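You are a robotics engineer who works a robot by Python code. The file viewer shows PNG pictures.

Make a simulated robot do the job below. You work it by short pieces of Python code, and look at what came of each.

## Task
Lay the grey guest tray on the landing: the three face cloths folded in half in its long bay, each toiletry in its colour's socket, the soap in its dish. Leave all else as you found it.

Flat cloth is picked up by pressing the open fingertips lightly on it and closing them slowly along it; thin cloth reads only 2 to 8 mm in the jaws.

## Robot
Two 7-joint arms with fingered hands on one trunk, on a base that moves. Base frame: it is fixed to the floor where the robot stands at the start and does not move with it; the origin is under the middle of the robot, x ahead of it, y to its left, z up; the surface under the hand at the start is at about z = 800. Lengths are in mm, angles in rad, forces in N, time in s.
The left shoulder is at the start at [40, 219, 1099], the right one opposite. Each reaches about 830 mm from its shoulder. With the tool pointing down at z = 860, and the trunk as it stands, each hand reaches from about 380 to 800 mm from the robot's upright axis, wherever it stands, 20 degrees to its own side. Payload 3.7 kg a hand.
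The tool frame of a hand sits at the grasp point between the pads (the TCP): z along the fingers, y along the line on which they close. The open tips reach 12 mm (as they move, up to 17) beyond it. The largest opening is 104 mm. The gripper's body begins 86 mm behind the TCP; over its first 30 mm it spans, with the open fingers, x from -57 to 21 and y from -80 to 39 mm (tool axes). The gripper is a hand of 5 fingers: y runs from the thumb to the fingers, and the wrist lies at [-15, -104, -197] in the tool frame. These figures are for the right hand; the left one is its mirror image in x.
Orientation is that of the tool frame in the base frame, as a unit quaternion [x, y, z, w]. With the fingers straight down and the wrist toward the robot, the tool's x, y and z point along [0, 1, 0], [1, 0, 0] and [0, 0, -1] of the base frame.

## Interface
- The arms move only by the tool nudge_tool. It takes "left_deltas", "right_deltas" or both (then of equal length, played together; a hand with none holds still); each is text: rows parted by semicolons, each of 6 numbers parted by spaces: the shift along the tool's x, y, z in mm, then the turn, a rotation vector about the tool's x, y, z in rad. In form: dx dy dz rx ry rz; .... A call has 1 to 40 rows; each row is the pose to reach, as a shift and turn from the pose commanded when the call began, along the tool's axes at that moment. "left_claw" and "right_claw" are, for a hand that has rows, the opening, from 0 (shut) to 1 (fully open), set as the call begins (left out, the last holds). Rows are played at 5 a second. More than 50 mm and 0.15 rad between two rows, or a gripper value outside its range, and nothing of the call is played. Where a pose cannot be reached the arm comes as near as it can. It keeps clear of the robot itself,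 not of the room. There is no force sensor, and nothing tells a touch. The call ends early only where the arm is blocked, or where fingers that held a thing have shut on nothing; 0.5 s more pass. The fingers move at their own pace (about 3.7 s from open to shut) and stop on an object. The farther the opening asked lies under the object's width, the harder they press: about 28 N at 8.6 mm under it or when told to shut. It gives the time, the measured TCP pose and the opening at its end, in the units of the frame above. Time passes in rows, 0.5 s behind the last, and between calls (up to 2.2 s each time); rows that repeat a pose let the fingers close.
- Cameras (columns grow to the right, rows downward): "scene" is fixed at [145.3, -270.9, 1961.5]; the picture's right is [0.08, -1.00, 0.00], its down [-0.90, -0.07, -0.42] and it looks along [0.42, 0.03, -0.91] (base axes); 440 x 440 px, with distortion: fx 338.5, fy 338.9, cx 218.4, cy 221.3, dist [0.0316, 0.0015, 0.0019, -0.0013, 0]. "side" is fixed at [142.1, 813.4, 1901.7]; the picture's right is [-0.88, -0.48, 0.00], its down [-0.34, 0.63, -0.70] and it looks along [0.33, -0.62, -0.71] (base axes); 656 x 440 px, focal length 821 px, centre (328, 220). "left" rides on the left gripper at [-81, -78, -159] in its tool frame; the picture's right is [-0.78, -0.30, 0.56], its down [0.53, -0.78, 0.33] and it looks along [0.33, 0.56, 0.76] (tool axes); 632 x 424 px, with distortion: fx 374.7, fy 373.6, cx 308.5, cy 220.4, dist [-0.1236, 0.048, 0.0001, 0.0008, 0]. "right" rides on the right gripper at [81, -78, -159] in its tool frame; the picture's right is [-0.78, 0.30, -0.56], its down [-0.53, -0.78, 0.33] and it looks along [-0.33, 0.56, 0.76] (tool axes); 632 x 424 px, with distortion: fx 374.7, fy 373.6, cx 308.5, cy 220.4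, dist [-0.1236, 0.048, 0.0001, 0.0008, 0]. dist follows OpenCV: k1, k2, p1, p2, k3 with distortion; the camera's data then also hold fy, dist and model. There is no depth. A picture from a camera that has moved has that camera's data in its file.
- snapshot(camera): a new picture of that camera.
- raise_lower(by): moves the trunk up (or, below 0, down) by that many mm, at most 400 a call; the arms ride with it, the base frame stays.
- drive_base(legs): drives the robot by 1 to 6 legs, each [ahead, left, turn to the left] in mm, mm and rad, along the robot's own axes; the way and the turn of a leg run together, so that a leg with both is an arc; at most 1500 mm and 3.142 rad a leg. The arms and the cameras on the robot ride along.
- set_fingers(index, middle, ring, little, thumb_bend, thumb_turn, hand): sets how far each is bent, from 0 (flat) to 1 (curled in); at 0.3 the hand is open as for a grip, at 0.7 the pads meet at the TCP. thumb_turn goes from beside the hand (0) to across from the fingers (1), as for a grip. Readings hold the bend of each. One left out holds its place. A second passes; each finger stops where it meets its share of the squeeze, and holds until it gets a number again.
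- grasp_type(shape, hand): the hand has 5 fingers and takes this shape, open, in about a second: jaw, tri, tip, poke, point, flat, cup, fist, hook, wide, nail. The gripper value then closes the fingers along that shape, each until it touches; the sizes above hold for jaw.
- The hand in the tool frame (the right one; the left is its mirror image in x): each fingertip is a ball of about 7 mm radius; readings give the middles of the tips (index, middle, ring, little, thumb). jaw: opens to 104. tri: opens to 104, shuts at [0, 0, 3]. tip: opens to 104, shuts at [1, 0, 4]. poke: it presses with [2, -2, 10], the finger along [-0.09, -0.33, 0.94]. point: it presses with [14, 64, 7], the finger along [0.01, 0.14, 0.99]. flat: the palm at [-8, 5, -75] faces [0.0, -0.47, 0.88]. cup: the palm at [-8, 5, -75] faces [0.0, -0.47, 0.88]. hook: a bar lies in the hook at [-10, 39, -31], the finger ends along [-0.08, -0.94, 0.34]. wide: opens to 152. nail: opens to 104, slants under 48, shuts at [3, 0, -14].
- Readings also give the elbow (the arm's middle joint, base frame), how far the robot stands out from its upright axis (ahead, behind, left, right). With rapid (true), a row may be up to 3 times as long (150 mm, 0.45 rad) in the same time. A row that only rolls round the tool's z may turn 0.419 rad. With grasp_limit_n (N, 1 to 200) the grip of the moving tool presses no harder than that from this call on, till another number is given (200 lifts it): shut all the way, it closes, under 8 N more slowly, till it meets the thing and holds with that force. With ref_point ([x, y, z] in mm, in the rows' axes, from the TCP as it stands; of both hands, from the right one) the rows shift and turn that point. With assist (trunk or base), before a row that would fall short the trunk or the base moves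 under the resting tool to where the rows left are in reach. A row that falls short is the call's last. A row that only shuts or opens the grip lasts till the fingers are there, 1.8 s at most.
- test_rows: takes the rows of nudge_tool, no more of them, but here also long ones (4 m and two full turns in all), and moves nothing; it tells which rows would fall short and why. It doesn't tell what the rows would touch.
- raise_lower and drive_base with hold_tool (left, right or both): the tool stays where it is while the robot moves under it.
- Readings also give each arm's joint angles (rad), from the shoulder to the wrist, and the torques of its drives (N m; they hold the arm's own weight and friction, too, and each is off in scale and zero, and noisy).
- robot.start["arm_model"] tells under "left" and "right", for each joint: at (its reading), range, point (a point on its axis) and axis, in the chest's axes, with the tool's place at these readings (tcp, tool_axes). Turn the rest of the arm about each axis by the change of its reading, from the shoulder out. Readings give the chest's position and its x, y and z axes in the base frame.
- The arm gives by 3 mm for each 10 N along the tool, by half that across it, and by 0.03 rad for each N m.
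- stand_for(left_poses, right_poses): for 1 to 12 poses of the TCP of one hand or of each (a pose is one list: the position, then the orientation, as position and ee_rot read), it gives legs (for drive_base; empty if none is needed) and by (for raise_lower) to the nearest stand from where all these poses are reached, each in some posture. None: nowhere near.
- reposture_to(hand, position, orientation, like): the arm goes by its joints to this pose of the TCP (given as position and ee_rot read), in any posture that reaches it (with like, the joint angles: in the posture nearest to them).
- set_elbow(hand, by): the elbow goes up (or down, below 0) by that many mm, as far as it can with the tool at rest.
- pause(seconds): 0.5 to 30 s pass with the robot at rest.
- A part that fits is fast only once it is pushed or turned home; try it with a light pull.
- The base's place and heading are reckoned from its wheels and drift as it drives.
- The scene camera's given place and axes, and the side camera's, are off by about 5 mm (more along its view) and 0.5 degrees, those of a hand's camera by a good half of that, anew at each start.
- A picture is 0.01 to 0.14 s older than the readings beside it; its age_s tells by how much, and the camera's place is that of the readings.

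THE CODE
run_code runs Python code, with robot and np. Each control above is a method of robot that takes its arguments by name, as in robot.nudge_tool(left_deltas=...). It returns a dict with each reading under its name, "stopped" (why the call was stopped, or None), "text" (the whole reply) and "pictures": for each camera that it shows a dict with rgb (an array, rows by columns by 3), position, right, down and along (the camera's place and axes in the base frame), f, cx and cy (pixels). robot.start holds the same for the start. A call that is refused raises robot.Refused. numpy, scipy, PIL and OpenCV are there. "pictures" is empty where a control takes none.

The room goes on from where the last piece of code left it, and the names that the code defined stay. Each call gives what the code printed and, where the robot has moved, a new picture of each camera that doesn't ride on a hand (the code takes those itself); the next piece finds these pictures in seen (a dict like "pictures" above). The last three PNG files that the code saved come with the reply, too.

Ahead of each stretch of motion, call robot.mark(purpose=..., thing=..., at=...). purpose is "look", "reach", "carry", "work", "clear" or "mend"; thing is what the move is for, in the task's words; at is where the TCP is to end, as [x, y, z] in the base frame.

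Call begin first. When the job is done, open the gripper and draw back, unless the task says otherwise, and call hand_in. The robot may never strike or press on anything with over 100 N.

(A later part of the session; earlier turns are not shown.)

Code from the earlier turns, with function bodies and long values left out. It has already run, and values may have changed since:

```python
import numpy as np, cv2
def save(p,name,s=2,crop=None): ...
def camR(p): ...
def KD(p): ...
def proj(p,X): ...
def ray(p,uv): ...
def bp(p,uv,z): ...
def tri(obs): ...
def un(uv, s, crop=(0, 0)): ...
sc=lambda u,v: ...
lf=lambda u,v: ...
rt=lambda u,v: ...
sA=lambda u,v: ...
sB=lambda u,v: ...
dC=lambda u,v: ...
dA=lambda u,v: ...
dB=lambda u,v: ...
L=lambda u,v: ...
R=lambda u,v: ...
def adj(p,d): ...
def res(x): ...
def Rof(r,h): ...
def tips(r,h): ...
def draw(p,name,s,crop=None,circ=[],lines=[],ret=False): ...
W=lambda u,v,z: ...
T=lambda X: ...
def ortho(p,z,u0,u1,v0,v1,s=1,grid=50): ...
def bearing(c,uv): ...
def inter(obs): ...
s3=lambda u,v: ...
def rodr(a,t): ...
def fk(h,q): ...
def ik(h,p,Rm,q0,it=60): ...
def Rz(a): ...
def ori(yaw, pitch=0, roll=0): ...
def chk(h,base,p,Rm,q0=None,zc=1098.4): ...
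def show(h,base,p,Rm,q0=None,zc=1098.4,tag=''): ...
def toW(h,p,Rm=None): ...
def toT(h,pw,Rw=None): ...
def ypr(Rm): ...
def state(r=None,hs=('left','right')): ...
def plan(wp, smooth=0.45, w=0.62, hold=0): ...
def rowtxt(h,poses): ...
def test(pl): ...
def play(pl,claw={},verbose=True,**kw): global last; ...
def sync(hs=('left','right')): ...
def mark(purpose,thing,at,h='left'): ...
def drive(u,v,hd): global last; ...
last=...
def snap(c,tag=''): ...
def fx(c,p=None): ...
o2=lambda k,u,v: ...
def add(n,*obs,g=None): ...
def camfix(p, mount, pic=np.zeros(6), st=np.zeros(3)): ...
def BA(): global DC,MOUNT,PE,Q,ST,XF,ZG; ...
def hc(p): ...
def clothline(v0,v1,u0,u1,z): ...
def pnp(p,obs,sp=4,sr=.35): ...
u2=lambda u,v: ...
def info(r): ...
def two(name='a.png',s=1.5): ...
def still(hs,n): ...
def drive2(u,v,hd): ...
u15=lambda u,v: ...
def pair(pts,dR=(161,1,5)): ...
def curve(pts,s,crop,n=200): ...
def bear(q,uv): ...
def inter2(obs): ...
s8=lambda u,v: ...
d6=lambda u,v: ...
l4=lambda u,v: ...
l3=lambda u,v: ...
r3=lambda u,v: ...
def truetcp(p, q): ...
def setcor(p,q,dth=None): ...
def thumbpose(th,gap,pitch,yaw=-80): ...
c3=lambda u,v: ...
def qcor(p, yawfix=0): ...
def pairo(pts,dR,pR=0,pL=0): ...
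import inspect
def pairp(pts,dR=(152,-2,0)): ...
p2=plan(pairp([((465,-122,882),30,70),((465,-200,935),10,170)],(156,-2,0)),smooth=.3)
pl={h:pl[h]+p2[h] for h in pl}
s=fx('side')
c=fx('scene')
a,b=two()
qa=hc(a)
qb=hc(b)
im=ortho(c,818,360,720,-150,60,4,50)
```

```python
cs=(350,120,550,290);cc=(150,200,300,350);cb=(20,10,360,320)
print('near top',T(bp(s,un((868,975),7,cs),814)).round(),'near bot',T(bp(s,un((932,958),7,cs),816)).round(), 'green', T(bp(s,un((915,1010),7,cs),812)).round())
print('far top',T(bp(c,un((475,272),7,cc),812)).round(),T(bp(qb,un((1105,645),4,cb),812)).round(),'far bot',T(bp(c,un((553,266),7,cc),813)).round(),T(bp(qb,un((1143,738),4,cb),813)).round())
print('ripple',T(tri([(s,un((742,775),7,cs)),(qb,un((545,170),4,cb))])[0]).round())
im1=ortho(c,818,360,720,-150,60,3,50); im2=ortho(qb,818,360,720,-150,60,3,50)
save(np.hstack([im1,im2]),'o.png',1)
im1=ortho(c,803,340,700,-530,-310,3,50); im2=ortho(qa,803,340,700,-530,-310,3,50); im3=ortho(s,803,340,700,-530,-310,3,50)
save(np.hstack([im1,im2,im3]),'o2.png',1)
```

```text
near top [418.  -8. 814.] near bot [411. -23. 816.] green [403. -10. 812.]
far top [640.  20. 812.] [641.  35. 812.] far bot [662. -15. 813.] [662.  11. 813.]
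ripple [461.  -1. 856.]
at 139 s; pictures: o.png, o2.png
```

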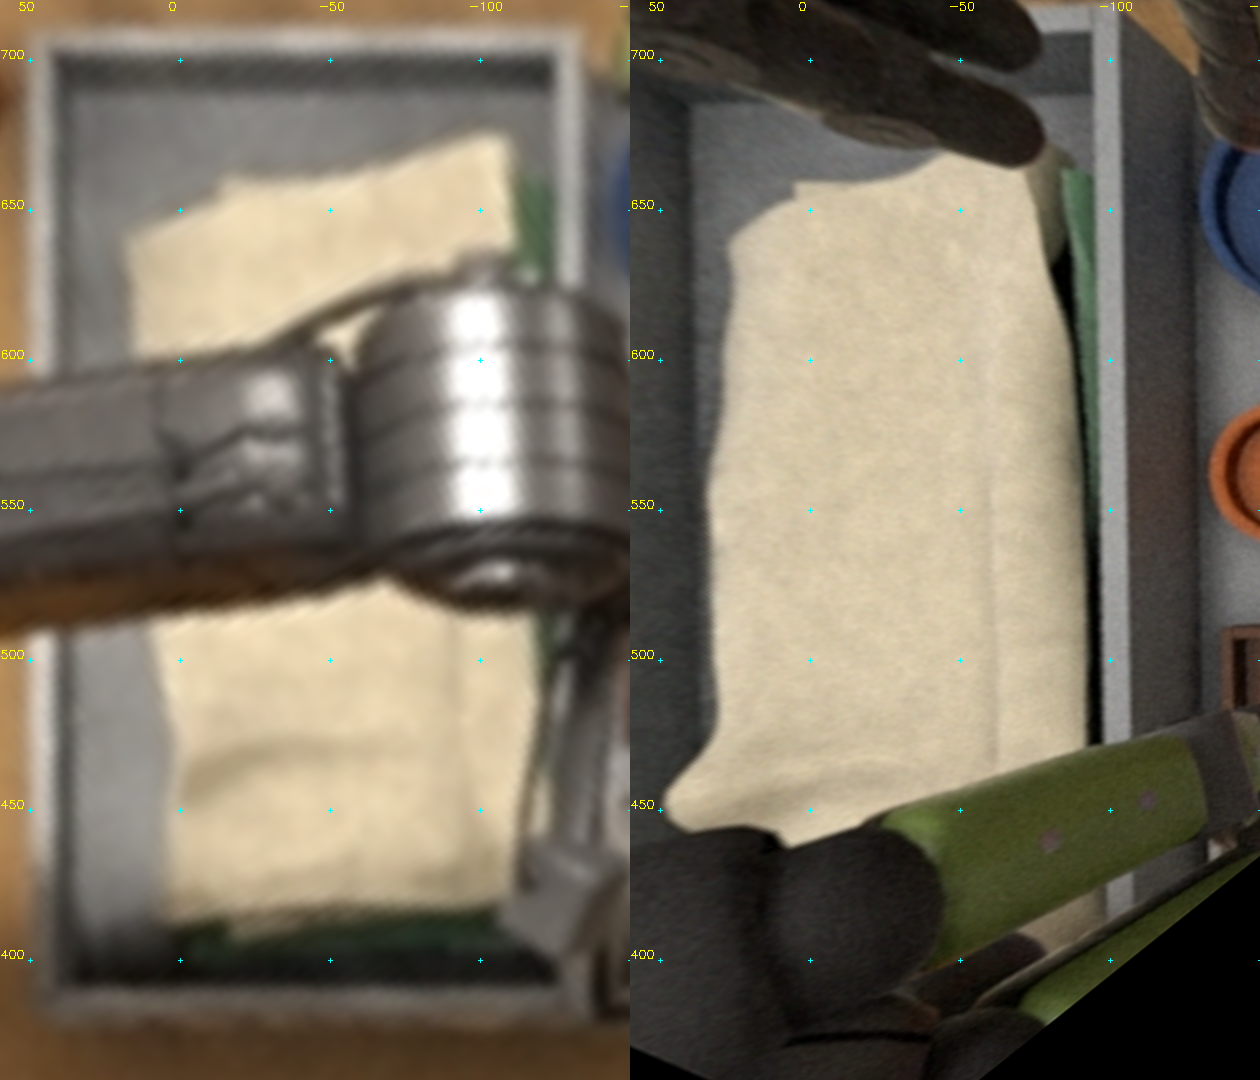

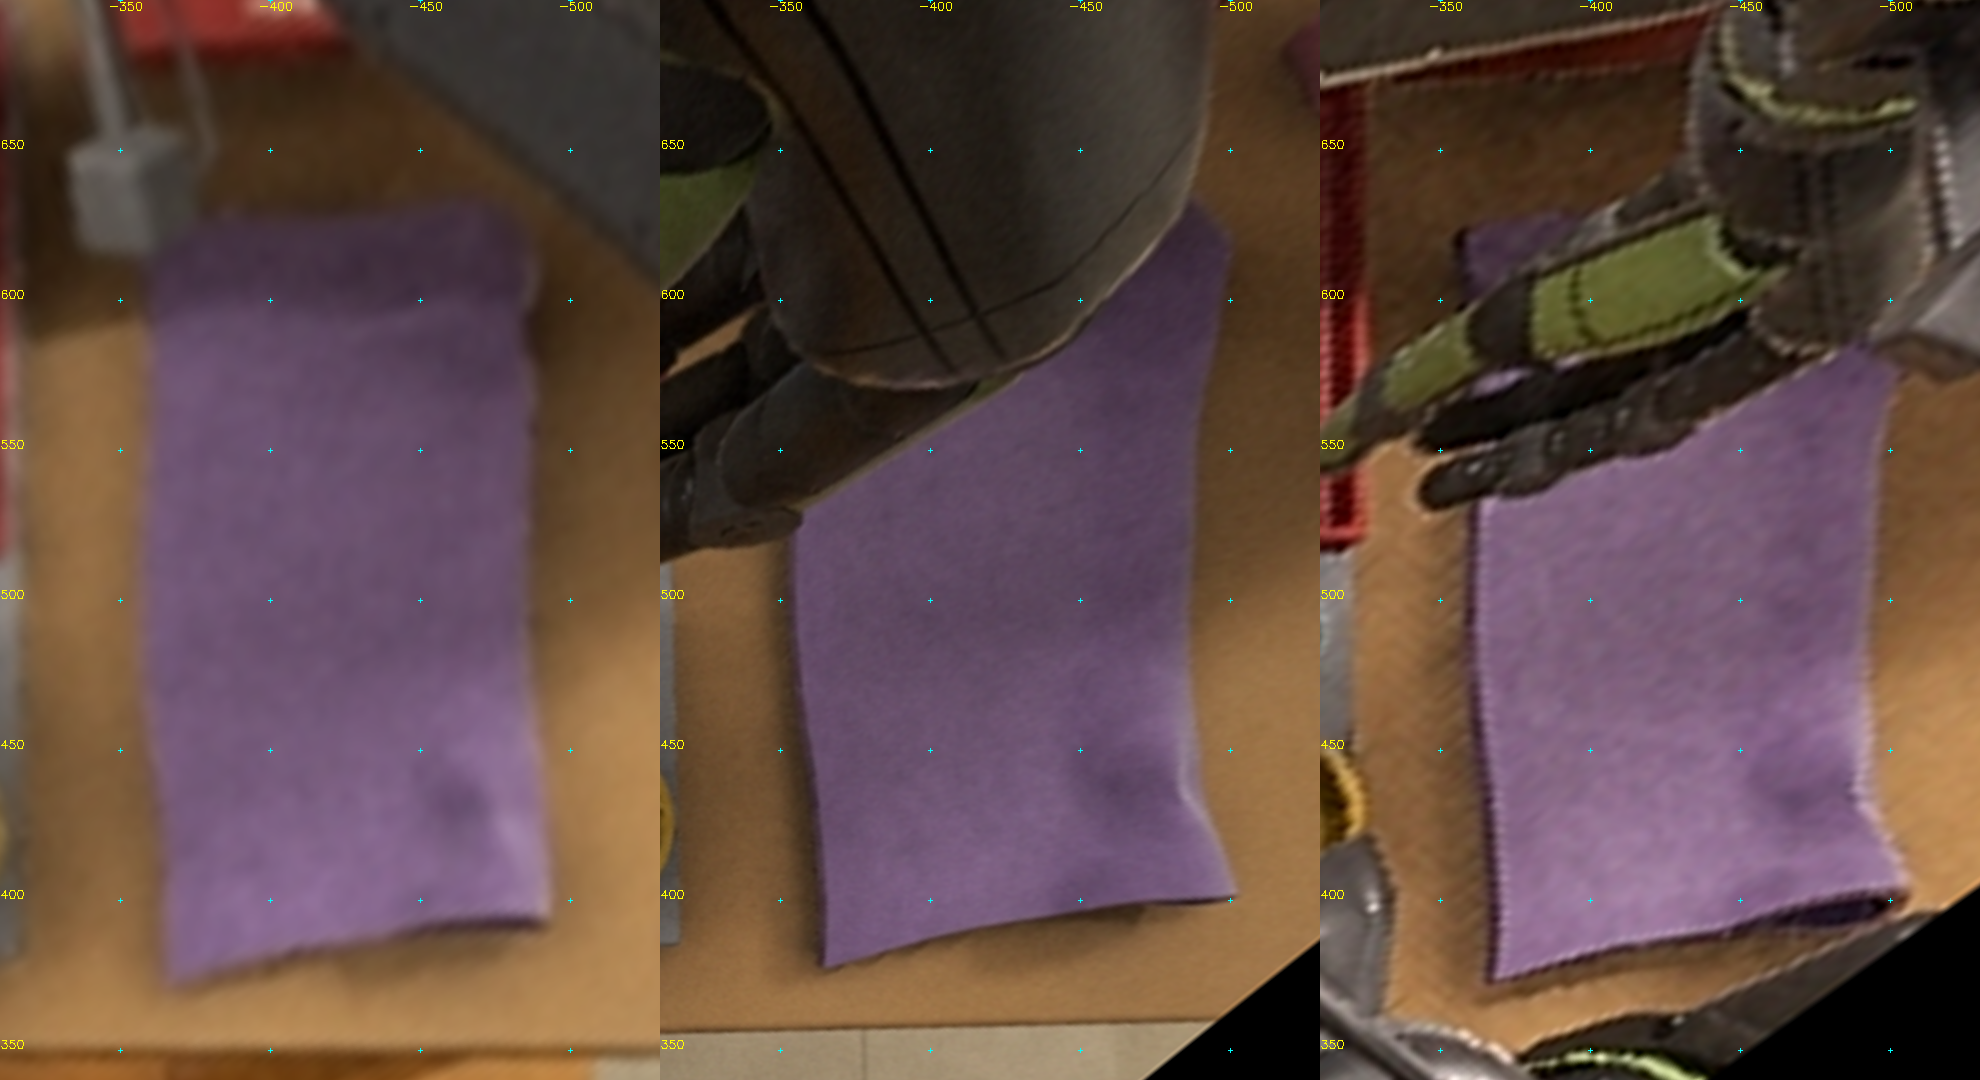

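```python
Rt=ori(-90,14)
def tcp_for(tip,Rm,t): return np.array(tip,float)-Rm@np.array(t,float)
pA=tcp_for((629,6,856),Rt,(0,-60,2)); print(pA)
pl=plan({'left':[((540,-110,925),ori(-90,3),170),(pA+[0,0,25],Rt,150),(pA,Rt,70)],
         'right':[((605,-360,925),ori(90,3),200),((590,-470,890),ori(90,0),170),((590,-474,870),None,70)]})
r=test(pl)
if 'every row is in reach' in r['text']:
    mark('mend','cream face cloth',pA)
    play(pl,{'left':1,'right':.38})
    s=fx('side'); c=fx('scene')
    save(s,'s.png',7,(330,100,530,280));save(c,'c.png',7,(150,200,300,350))
    a,b=two()
    print({k:v for k,v in last.items() if 'tip' in k or 'finger' in k})
```

```text
[629.   -51.73 872.46]
12 rows: every row is in reach
left fingertips at the last pose, as now bent (base frame): [[548.0, -299.0, 873.0], [564.0, -306.0, 874.0], [580.0, -311.0, 877.0], [593.0, -315.0, 890.0], [569.0, -263.0, 864.0]]
right fingertips at the last pose, as now bent (base frame): [[377.0, -634.0, 870.0], [393.0, -641.0, 870.0], [408.0, -646.0, 874.0], [422.0, -650.0, 887.0], [367.0, -676.0, 871.0]]
left at [628.4 -50.9 873.3] ypr [-90.3  14.2   0.5] meas-cmd [-0.6  0.8  0.9] [-0.3  0.2  0.5] gap 96.5 q [ 1.19  0.79 -1.12  1.36  2.08 -1.25 -1.17] elbow [ 369.  225. 1014.]
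right at [ 592.7 -472.9  870.7] ypr [90.4  0.2 -0.5] meas-cmd [2.7 1.1 0.7] [ 0.4  0.2 -0.5] gap 38.5 q [ 1.52  0.99 -1.57  1.46  2.15 -1.26 -1.23] elbow [ 343. -682. 1085.]
base [ 112.6 -209.8] 0.29 chest z 1093.2 t 141.9 stopped None
{'left_finger_gap': 96.5, 'left_fingertips': [[-5.9, 59.0, 2.2], [11.0, 59.4, 3.9], [28.0, 60.0, 0.7], [43.4, 57.1, -19.8], [0.4, -58.7, 2.0]], 'right_finger_gap': 38.5, 'right_fingertips': [[6.4, 26.3, 3.8], [-10.8, 27.0, 3.5], [-27.6, 27.1, -0.4], [-42.4, 28.8, -12.1], [0.5, -26.5, 2.4]]}
at 143 s; pictures: scene, side, s.png, c.png, a.png
```

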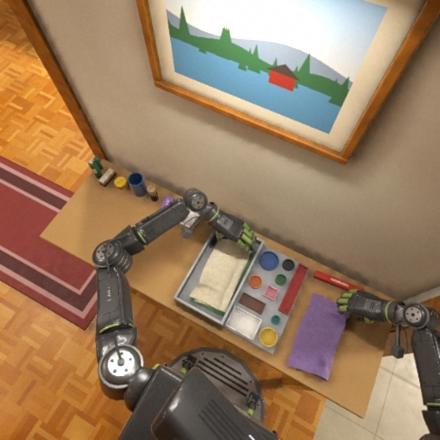

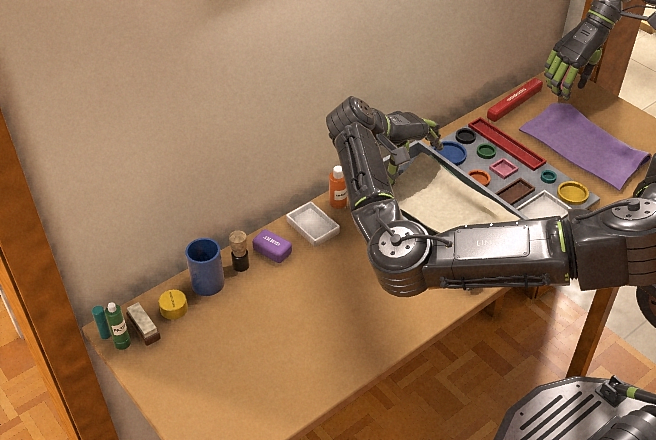

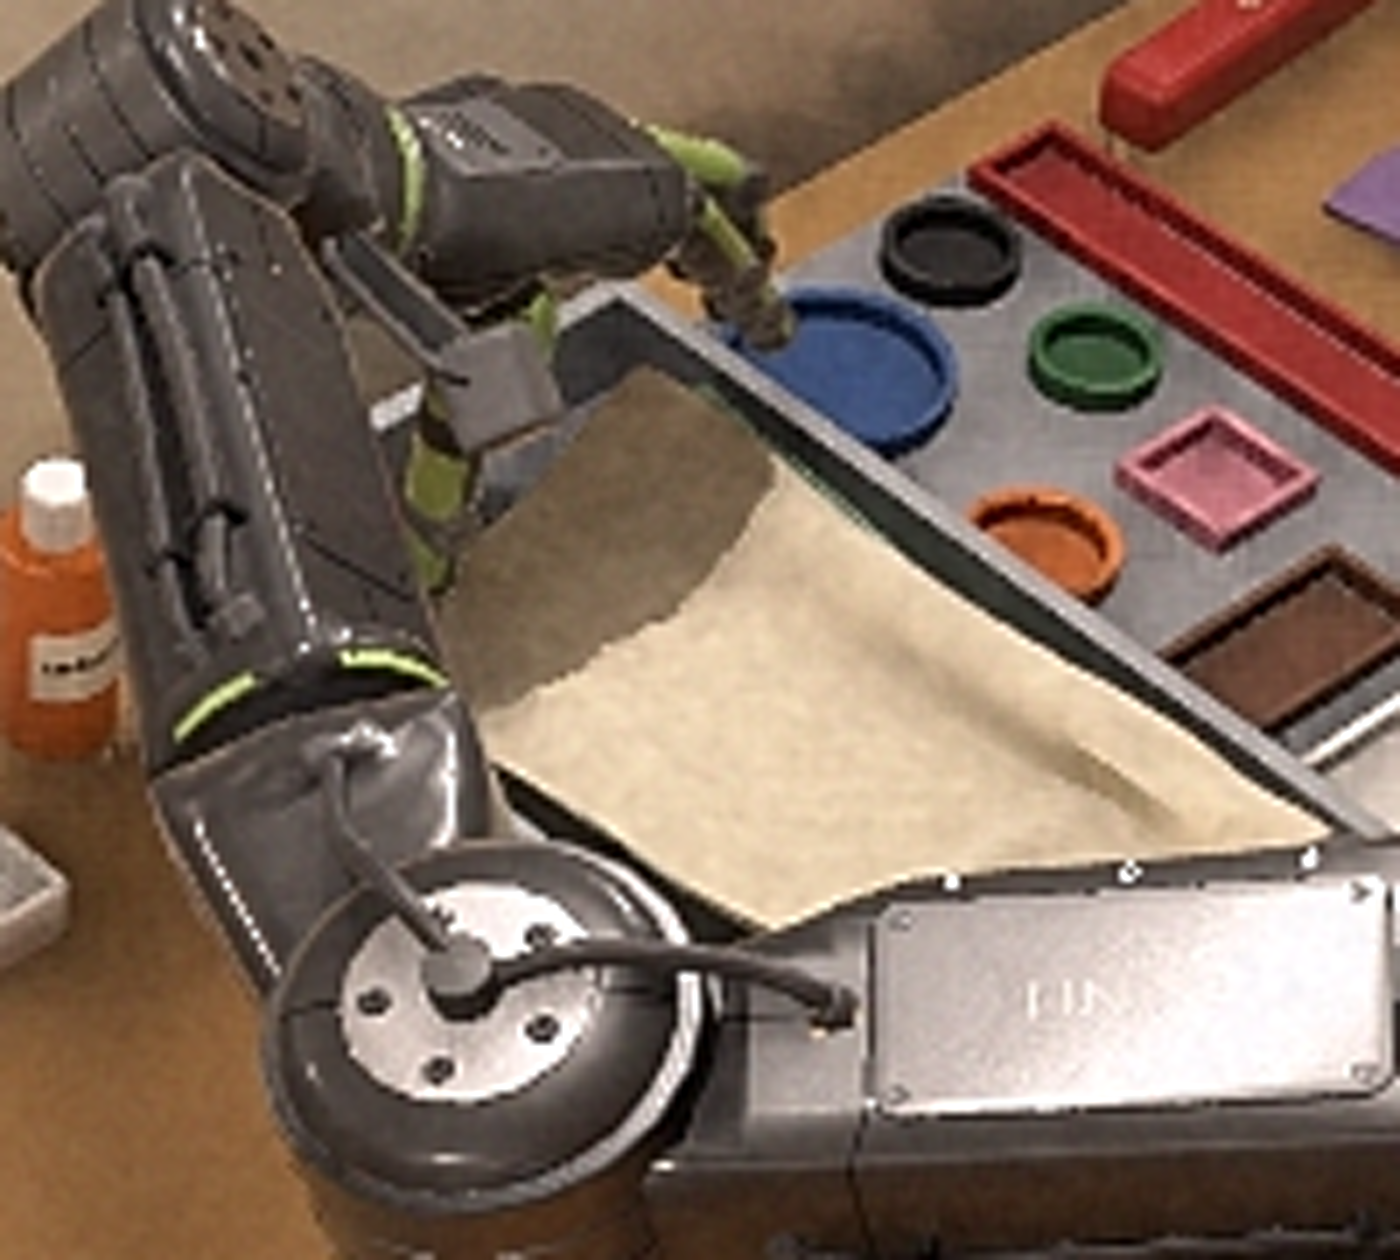

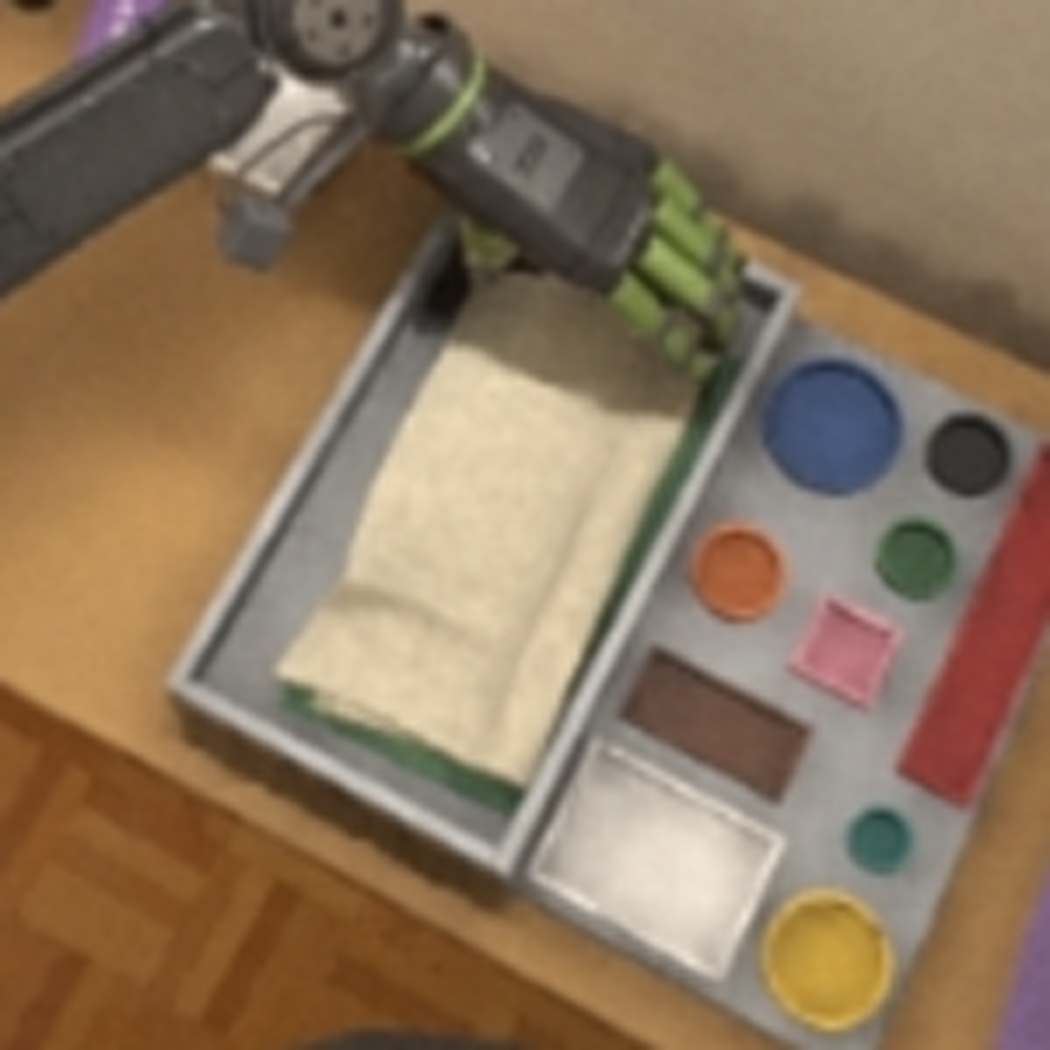

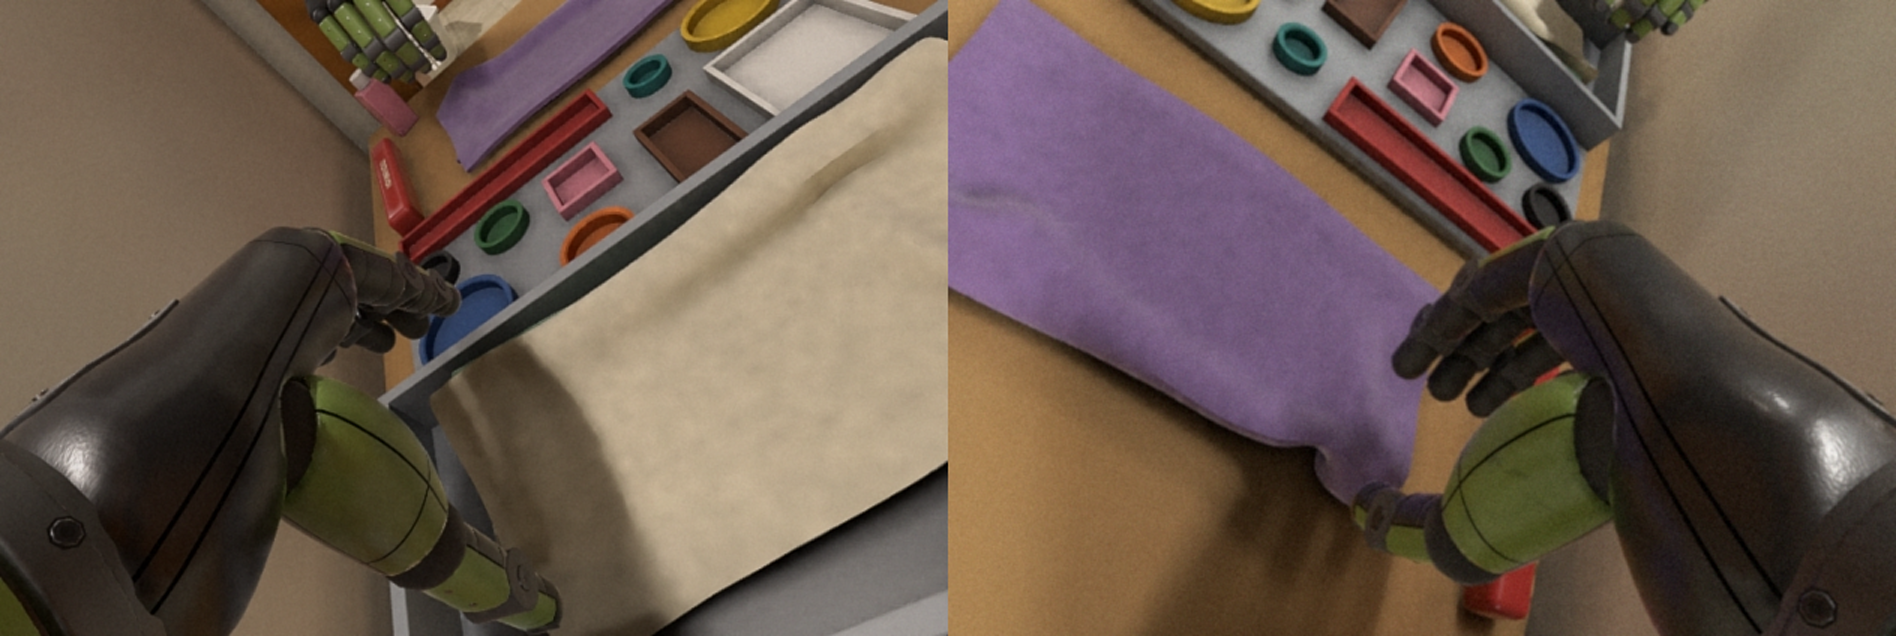

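```python
qa=hc(a);qb2=hc(b);cs=(330,100,530,280)
print('far fold',T(tri([(qa,un((432,398),1.5)),(s,un((645,367),7,cs))])[0]).round())
s_old=None
print('far fold2',T(tri([(qa,un((432,398),1.5)),(c,un((728,322),7,cc))])[0]).round())
print('far top corner',T(tri([(qb,un((1105,645),4,cb)),(c,un((475,272),7,cc))])[0]).round())
print('far bot corner',T(tri([(qb,un((1143,738),4,cb)),(c,un((553,266),7,cc))])[0]).round())
ims=[ortho(q,z,360,720,-150,60,2.2,50) for q,z in ((c,825),(qa,825),(s,825),(qb,825))]
save(np.hstack(ims),'o.png',1)
save(b,'b1.png',6,(340,0,470,110))
```

```text
far fold [ 696. -145.  803.]
far fold2 [ 669. -109.  836.]
far top corner [635.  17. 827.]
far bot corner [651. -19. 839.]
at 143 s; pictures: o.png, b1.png
```

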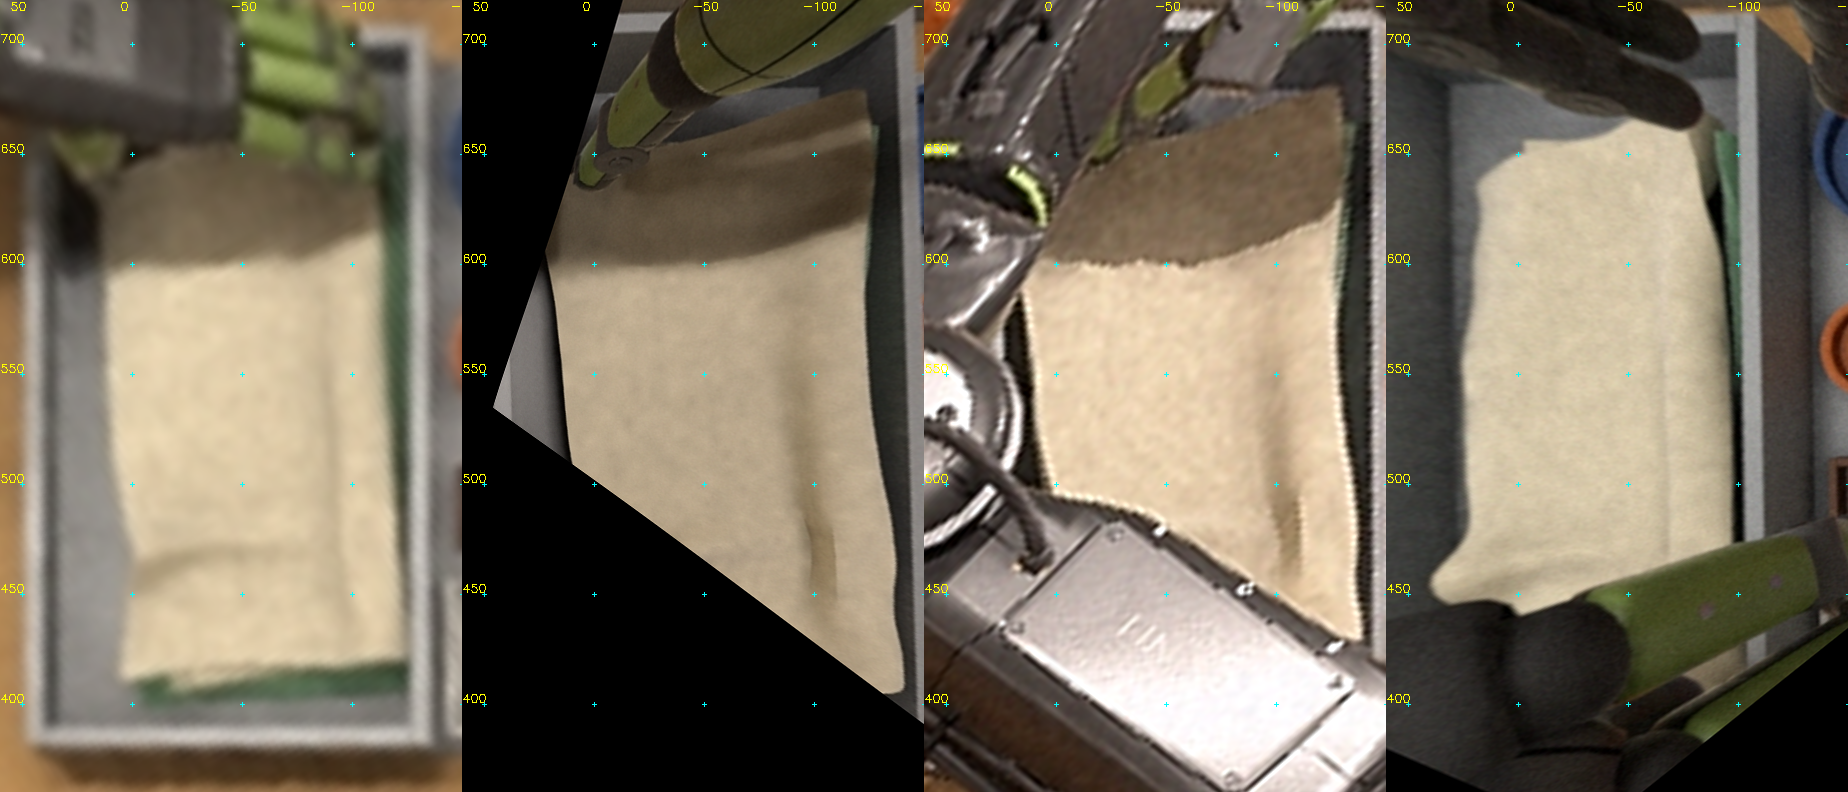

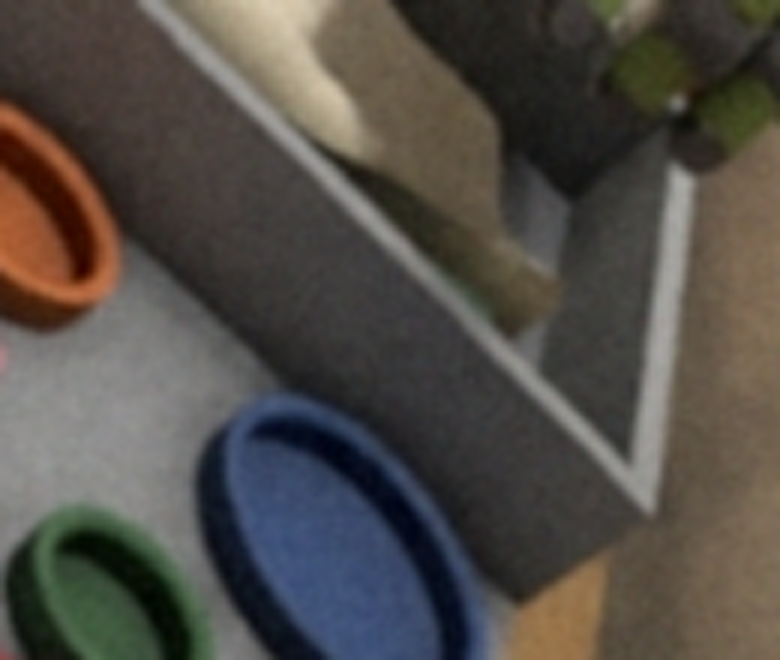

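```python
Rt=ori(-90,20); tt=(0.4,-58.7,2)
pB=tcp_for((622,2,815.5),Rt,tt); print(pB)
pl=plan({'left':[(pB+[0,1,18],Rt,70),(pB,Rt,35)]},smooth=.3)
mark('mend','cream face cloth',pB)
play(pl)
a,b=two(); c=fx('scene'); save(c,'c.png',7,(150,200,300,350))
```

```text
[621.6  -52.48 837.46]
left at [621.1 -51.9 839.4] ypr [-89.9  20.1   0.4] meas-cmd [-0.5  0.6  2. ] [0.1 0.1 0.4] gap 96.5 q [ 1.08  0.81 -1.1   1.34  2.16 -1.19 -1.3 ] elbow [356. 229. 992.]
base [ 112.6 -209.8] 0.29 chest z 1094.0 t 144.7 stopped None
at 145 s; pictures: scene, side, a.png, c.png
```

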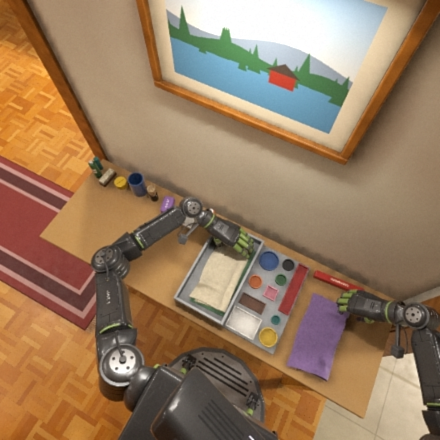

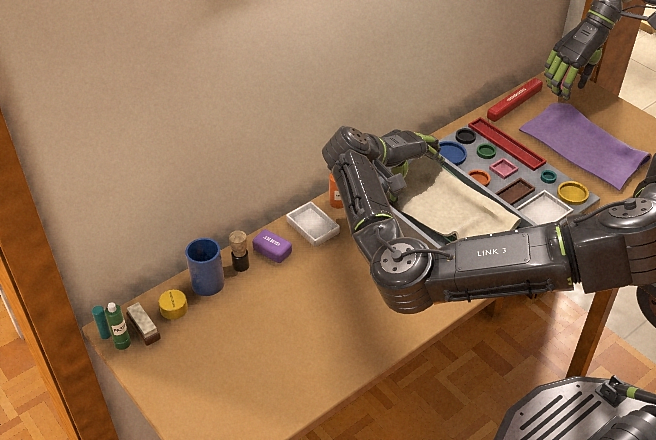

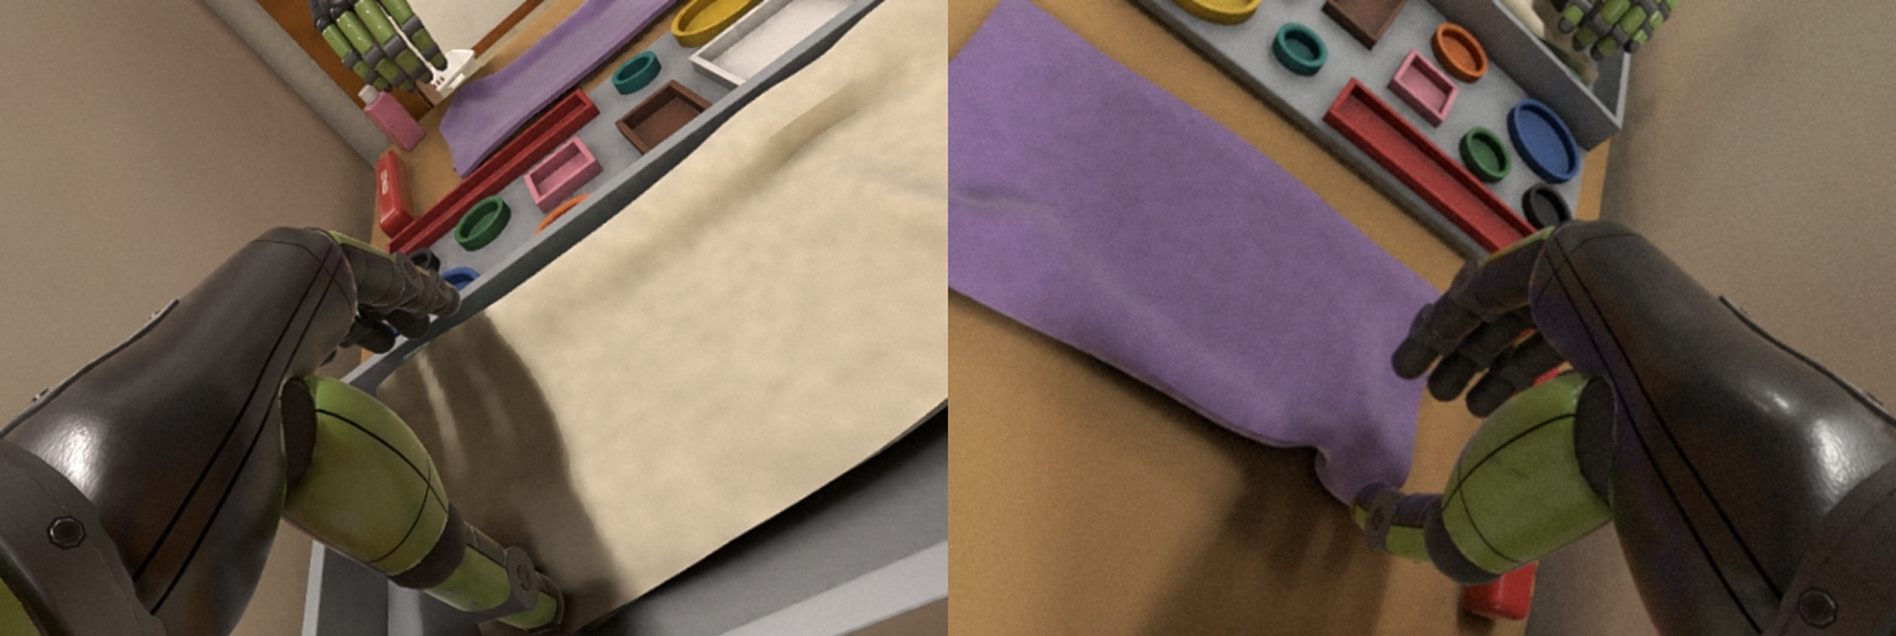

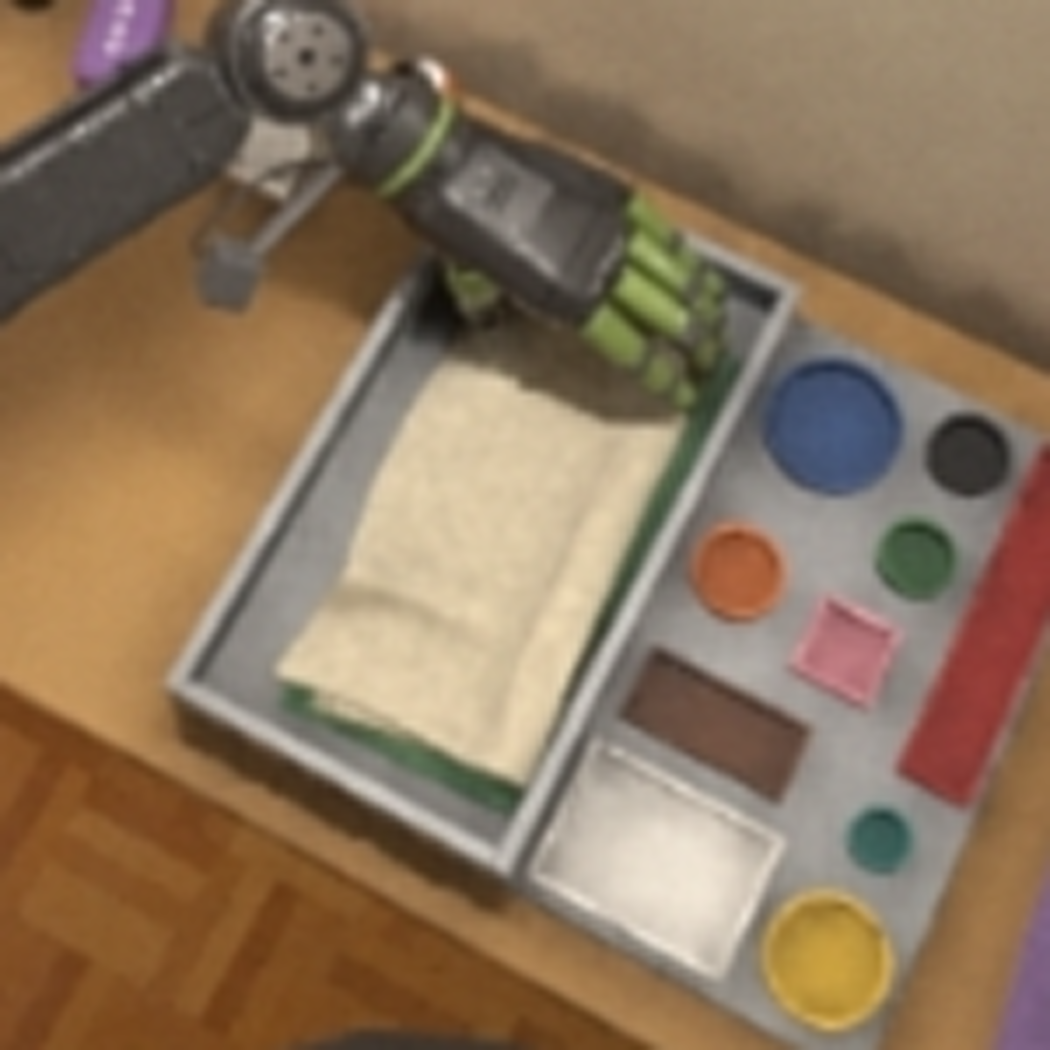

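```python
pC=pB+[22,-2,-2]
pl=plan({'left':[(pB+[0,0,-2],None,15),(pC,None,28)]},smooth=.25)
mark('mend','cream face cloth',pC)
play(pl)
a,b=two(); c=fx('scene'); save(c,'c.png',7,(150,200,300,350))
```

```text
left at [642.2 -53.7 838.6] ypr [-89.6  19.8   0.2] meas-cmd [-1.4  0.7  3.2] [ 0.4 -0.2  0.2] gap 99.8 q [ 1.11  0.74 -1.1   1.22  2.15 -1.23 -1.33] elbow [372. 212. 992.]
base [ 112.6 -209.8] 0.29 chest z 1094.0 t 146.7 stopped None
at 147 s; pictures: scene, side, a.png, c.png
```

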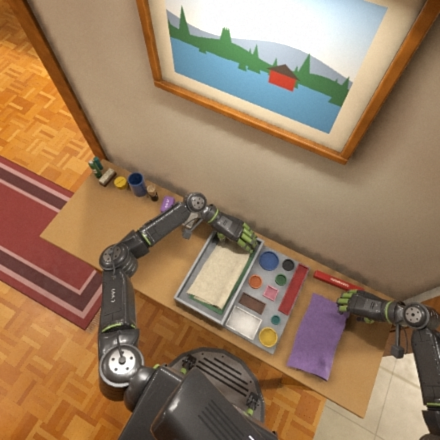

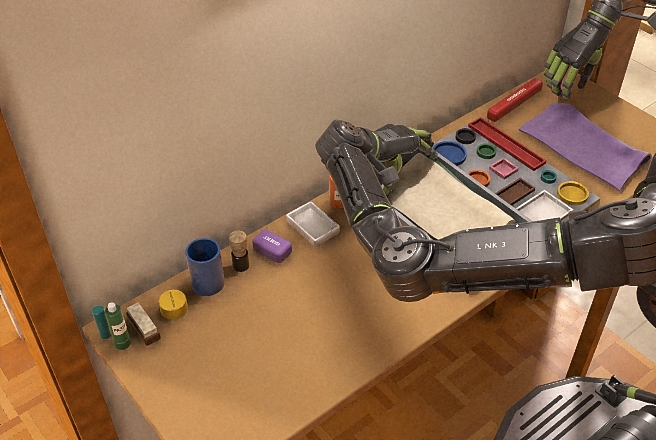

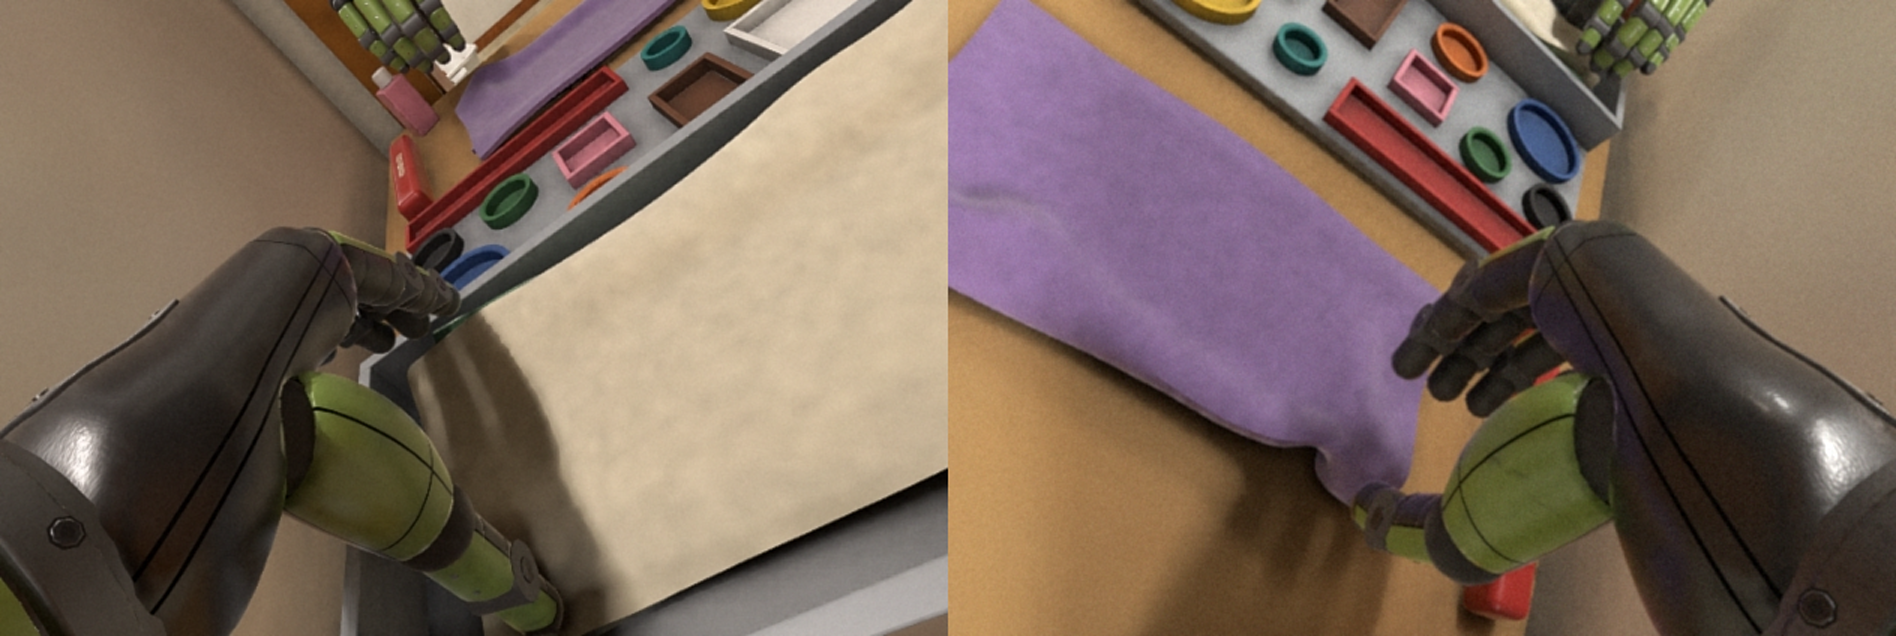

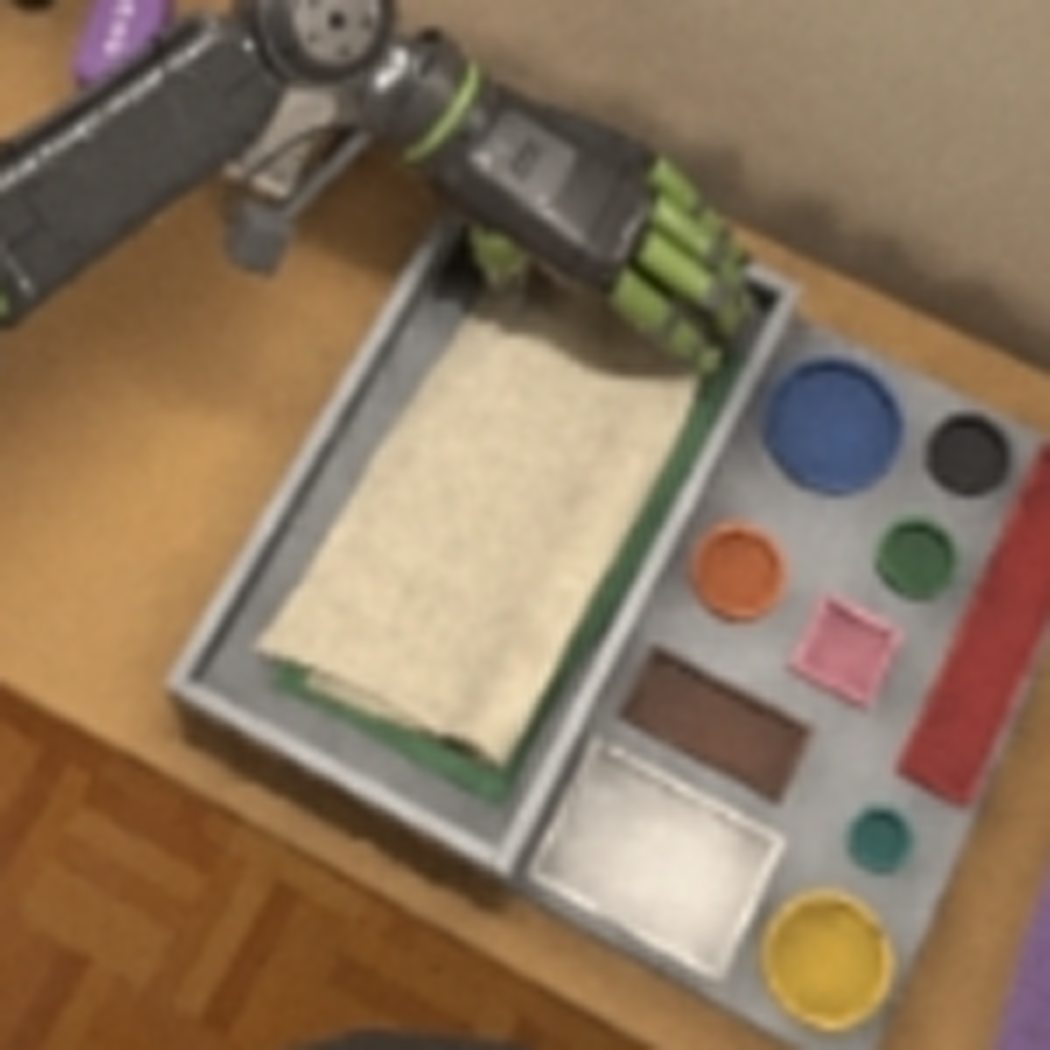

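```python
pl=plan({'left':[(pC+[-2,0,45],None,120),((560,-200,925),ori(-90,8),220),((430,-430,905),ori(-90,0),220),((418,-468,868),ori(-90,0),120)]})
r=test(pl)
if 'every row is in reach' in r['text']:
    mark('reach','purple face cloth',(418,-468,868))
    play(pl,{'left':.38})
    a,b=two(); c=fx('scene'); s=fx('side'); qa=hc(a); qb=hc(b)
    ims=[ortho(q,806,340,680,-540,-320,2.2,50) for q in (c,qa,s,qb)]
    save(np.hstack(ims),'o.png',1); save(c,'c.png',7,(150,200,300,350))
```

```text
17 rows: every row is in reach
left fingertips at the last pose, as now bent (base frame): [[185.0, -644.0, 866.0], [200.0, -650.0, 865.0], [215.0, -657.0, 868.0], [231.0, -660.0, 888.0], [235.0, -537.0, 867.0]]
left at [ 417.5 -467.3  869.9] ypr [-89.9   0.2   0.4] meas-cmd [-0.5  0.7  1.9] [0.1 0.2 0.4] gap 39.3 q [ 1.48 -0.18 -1.57  1.55  1.35 -0.94  0.2 ] elbow [ 456.  -64. 1066.]
base [ 112.6 -209.8] 0.29 chest z 1093.5 t 151.3 stopped None
at 151 s; pictures: scene, side, a.png, o.png, c.png
```

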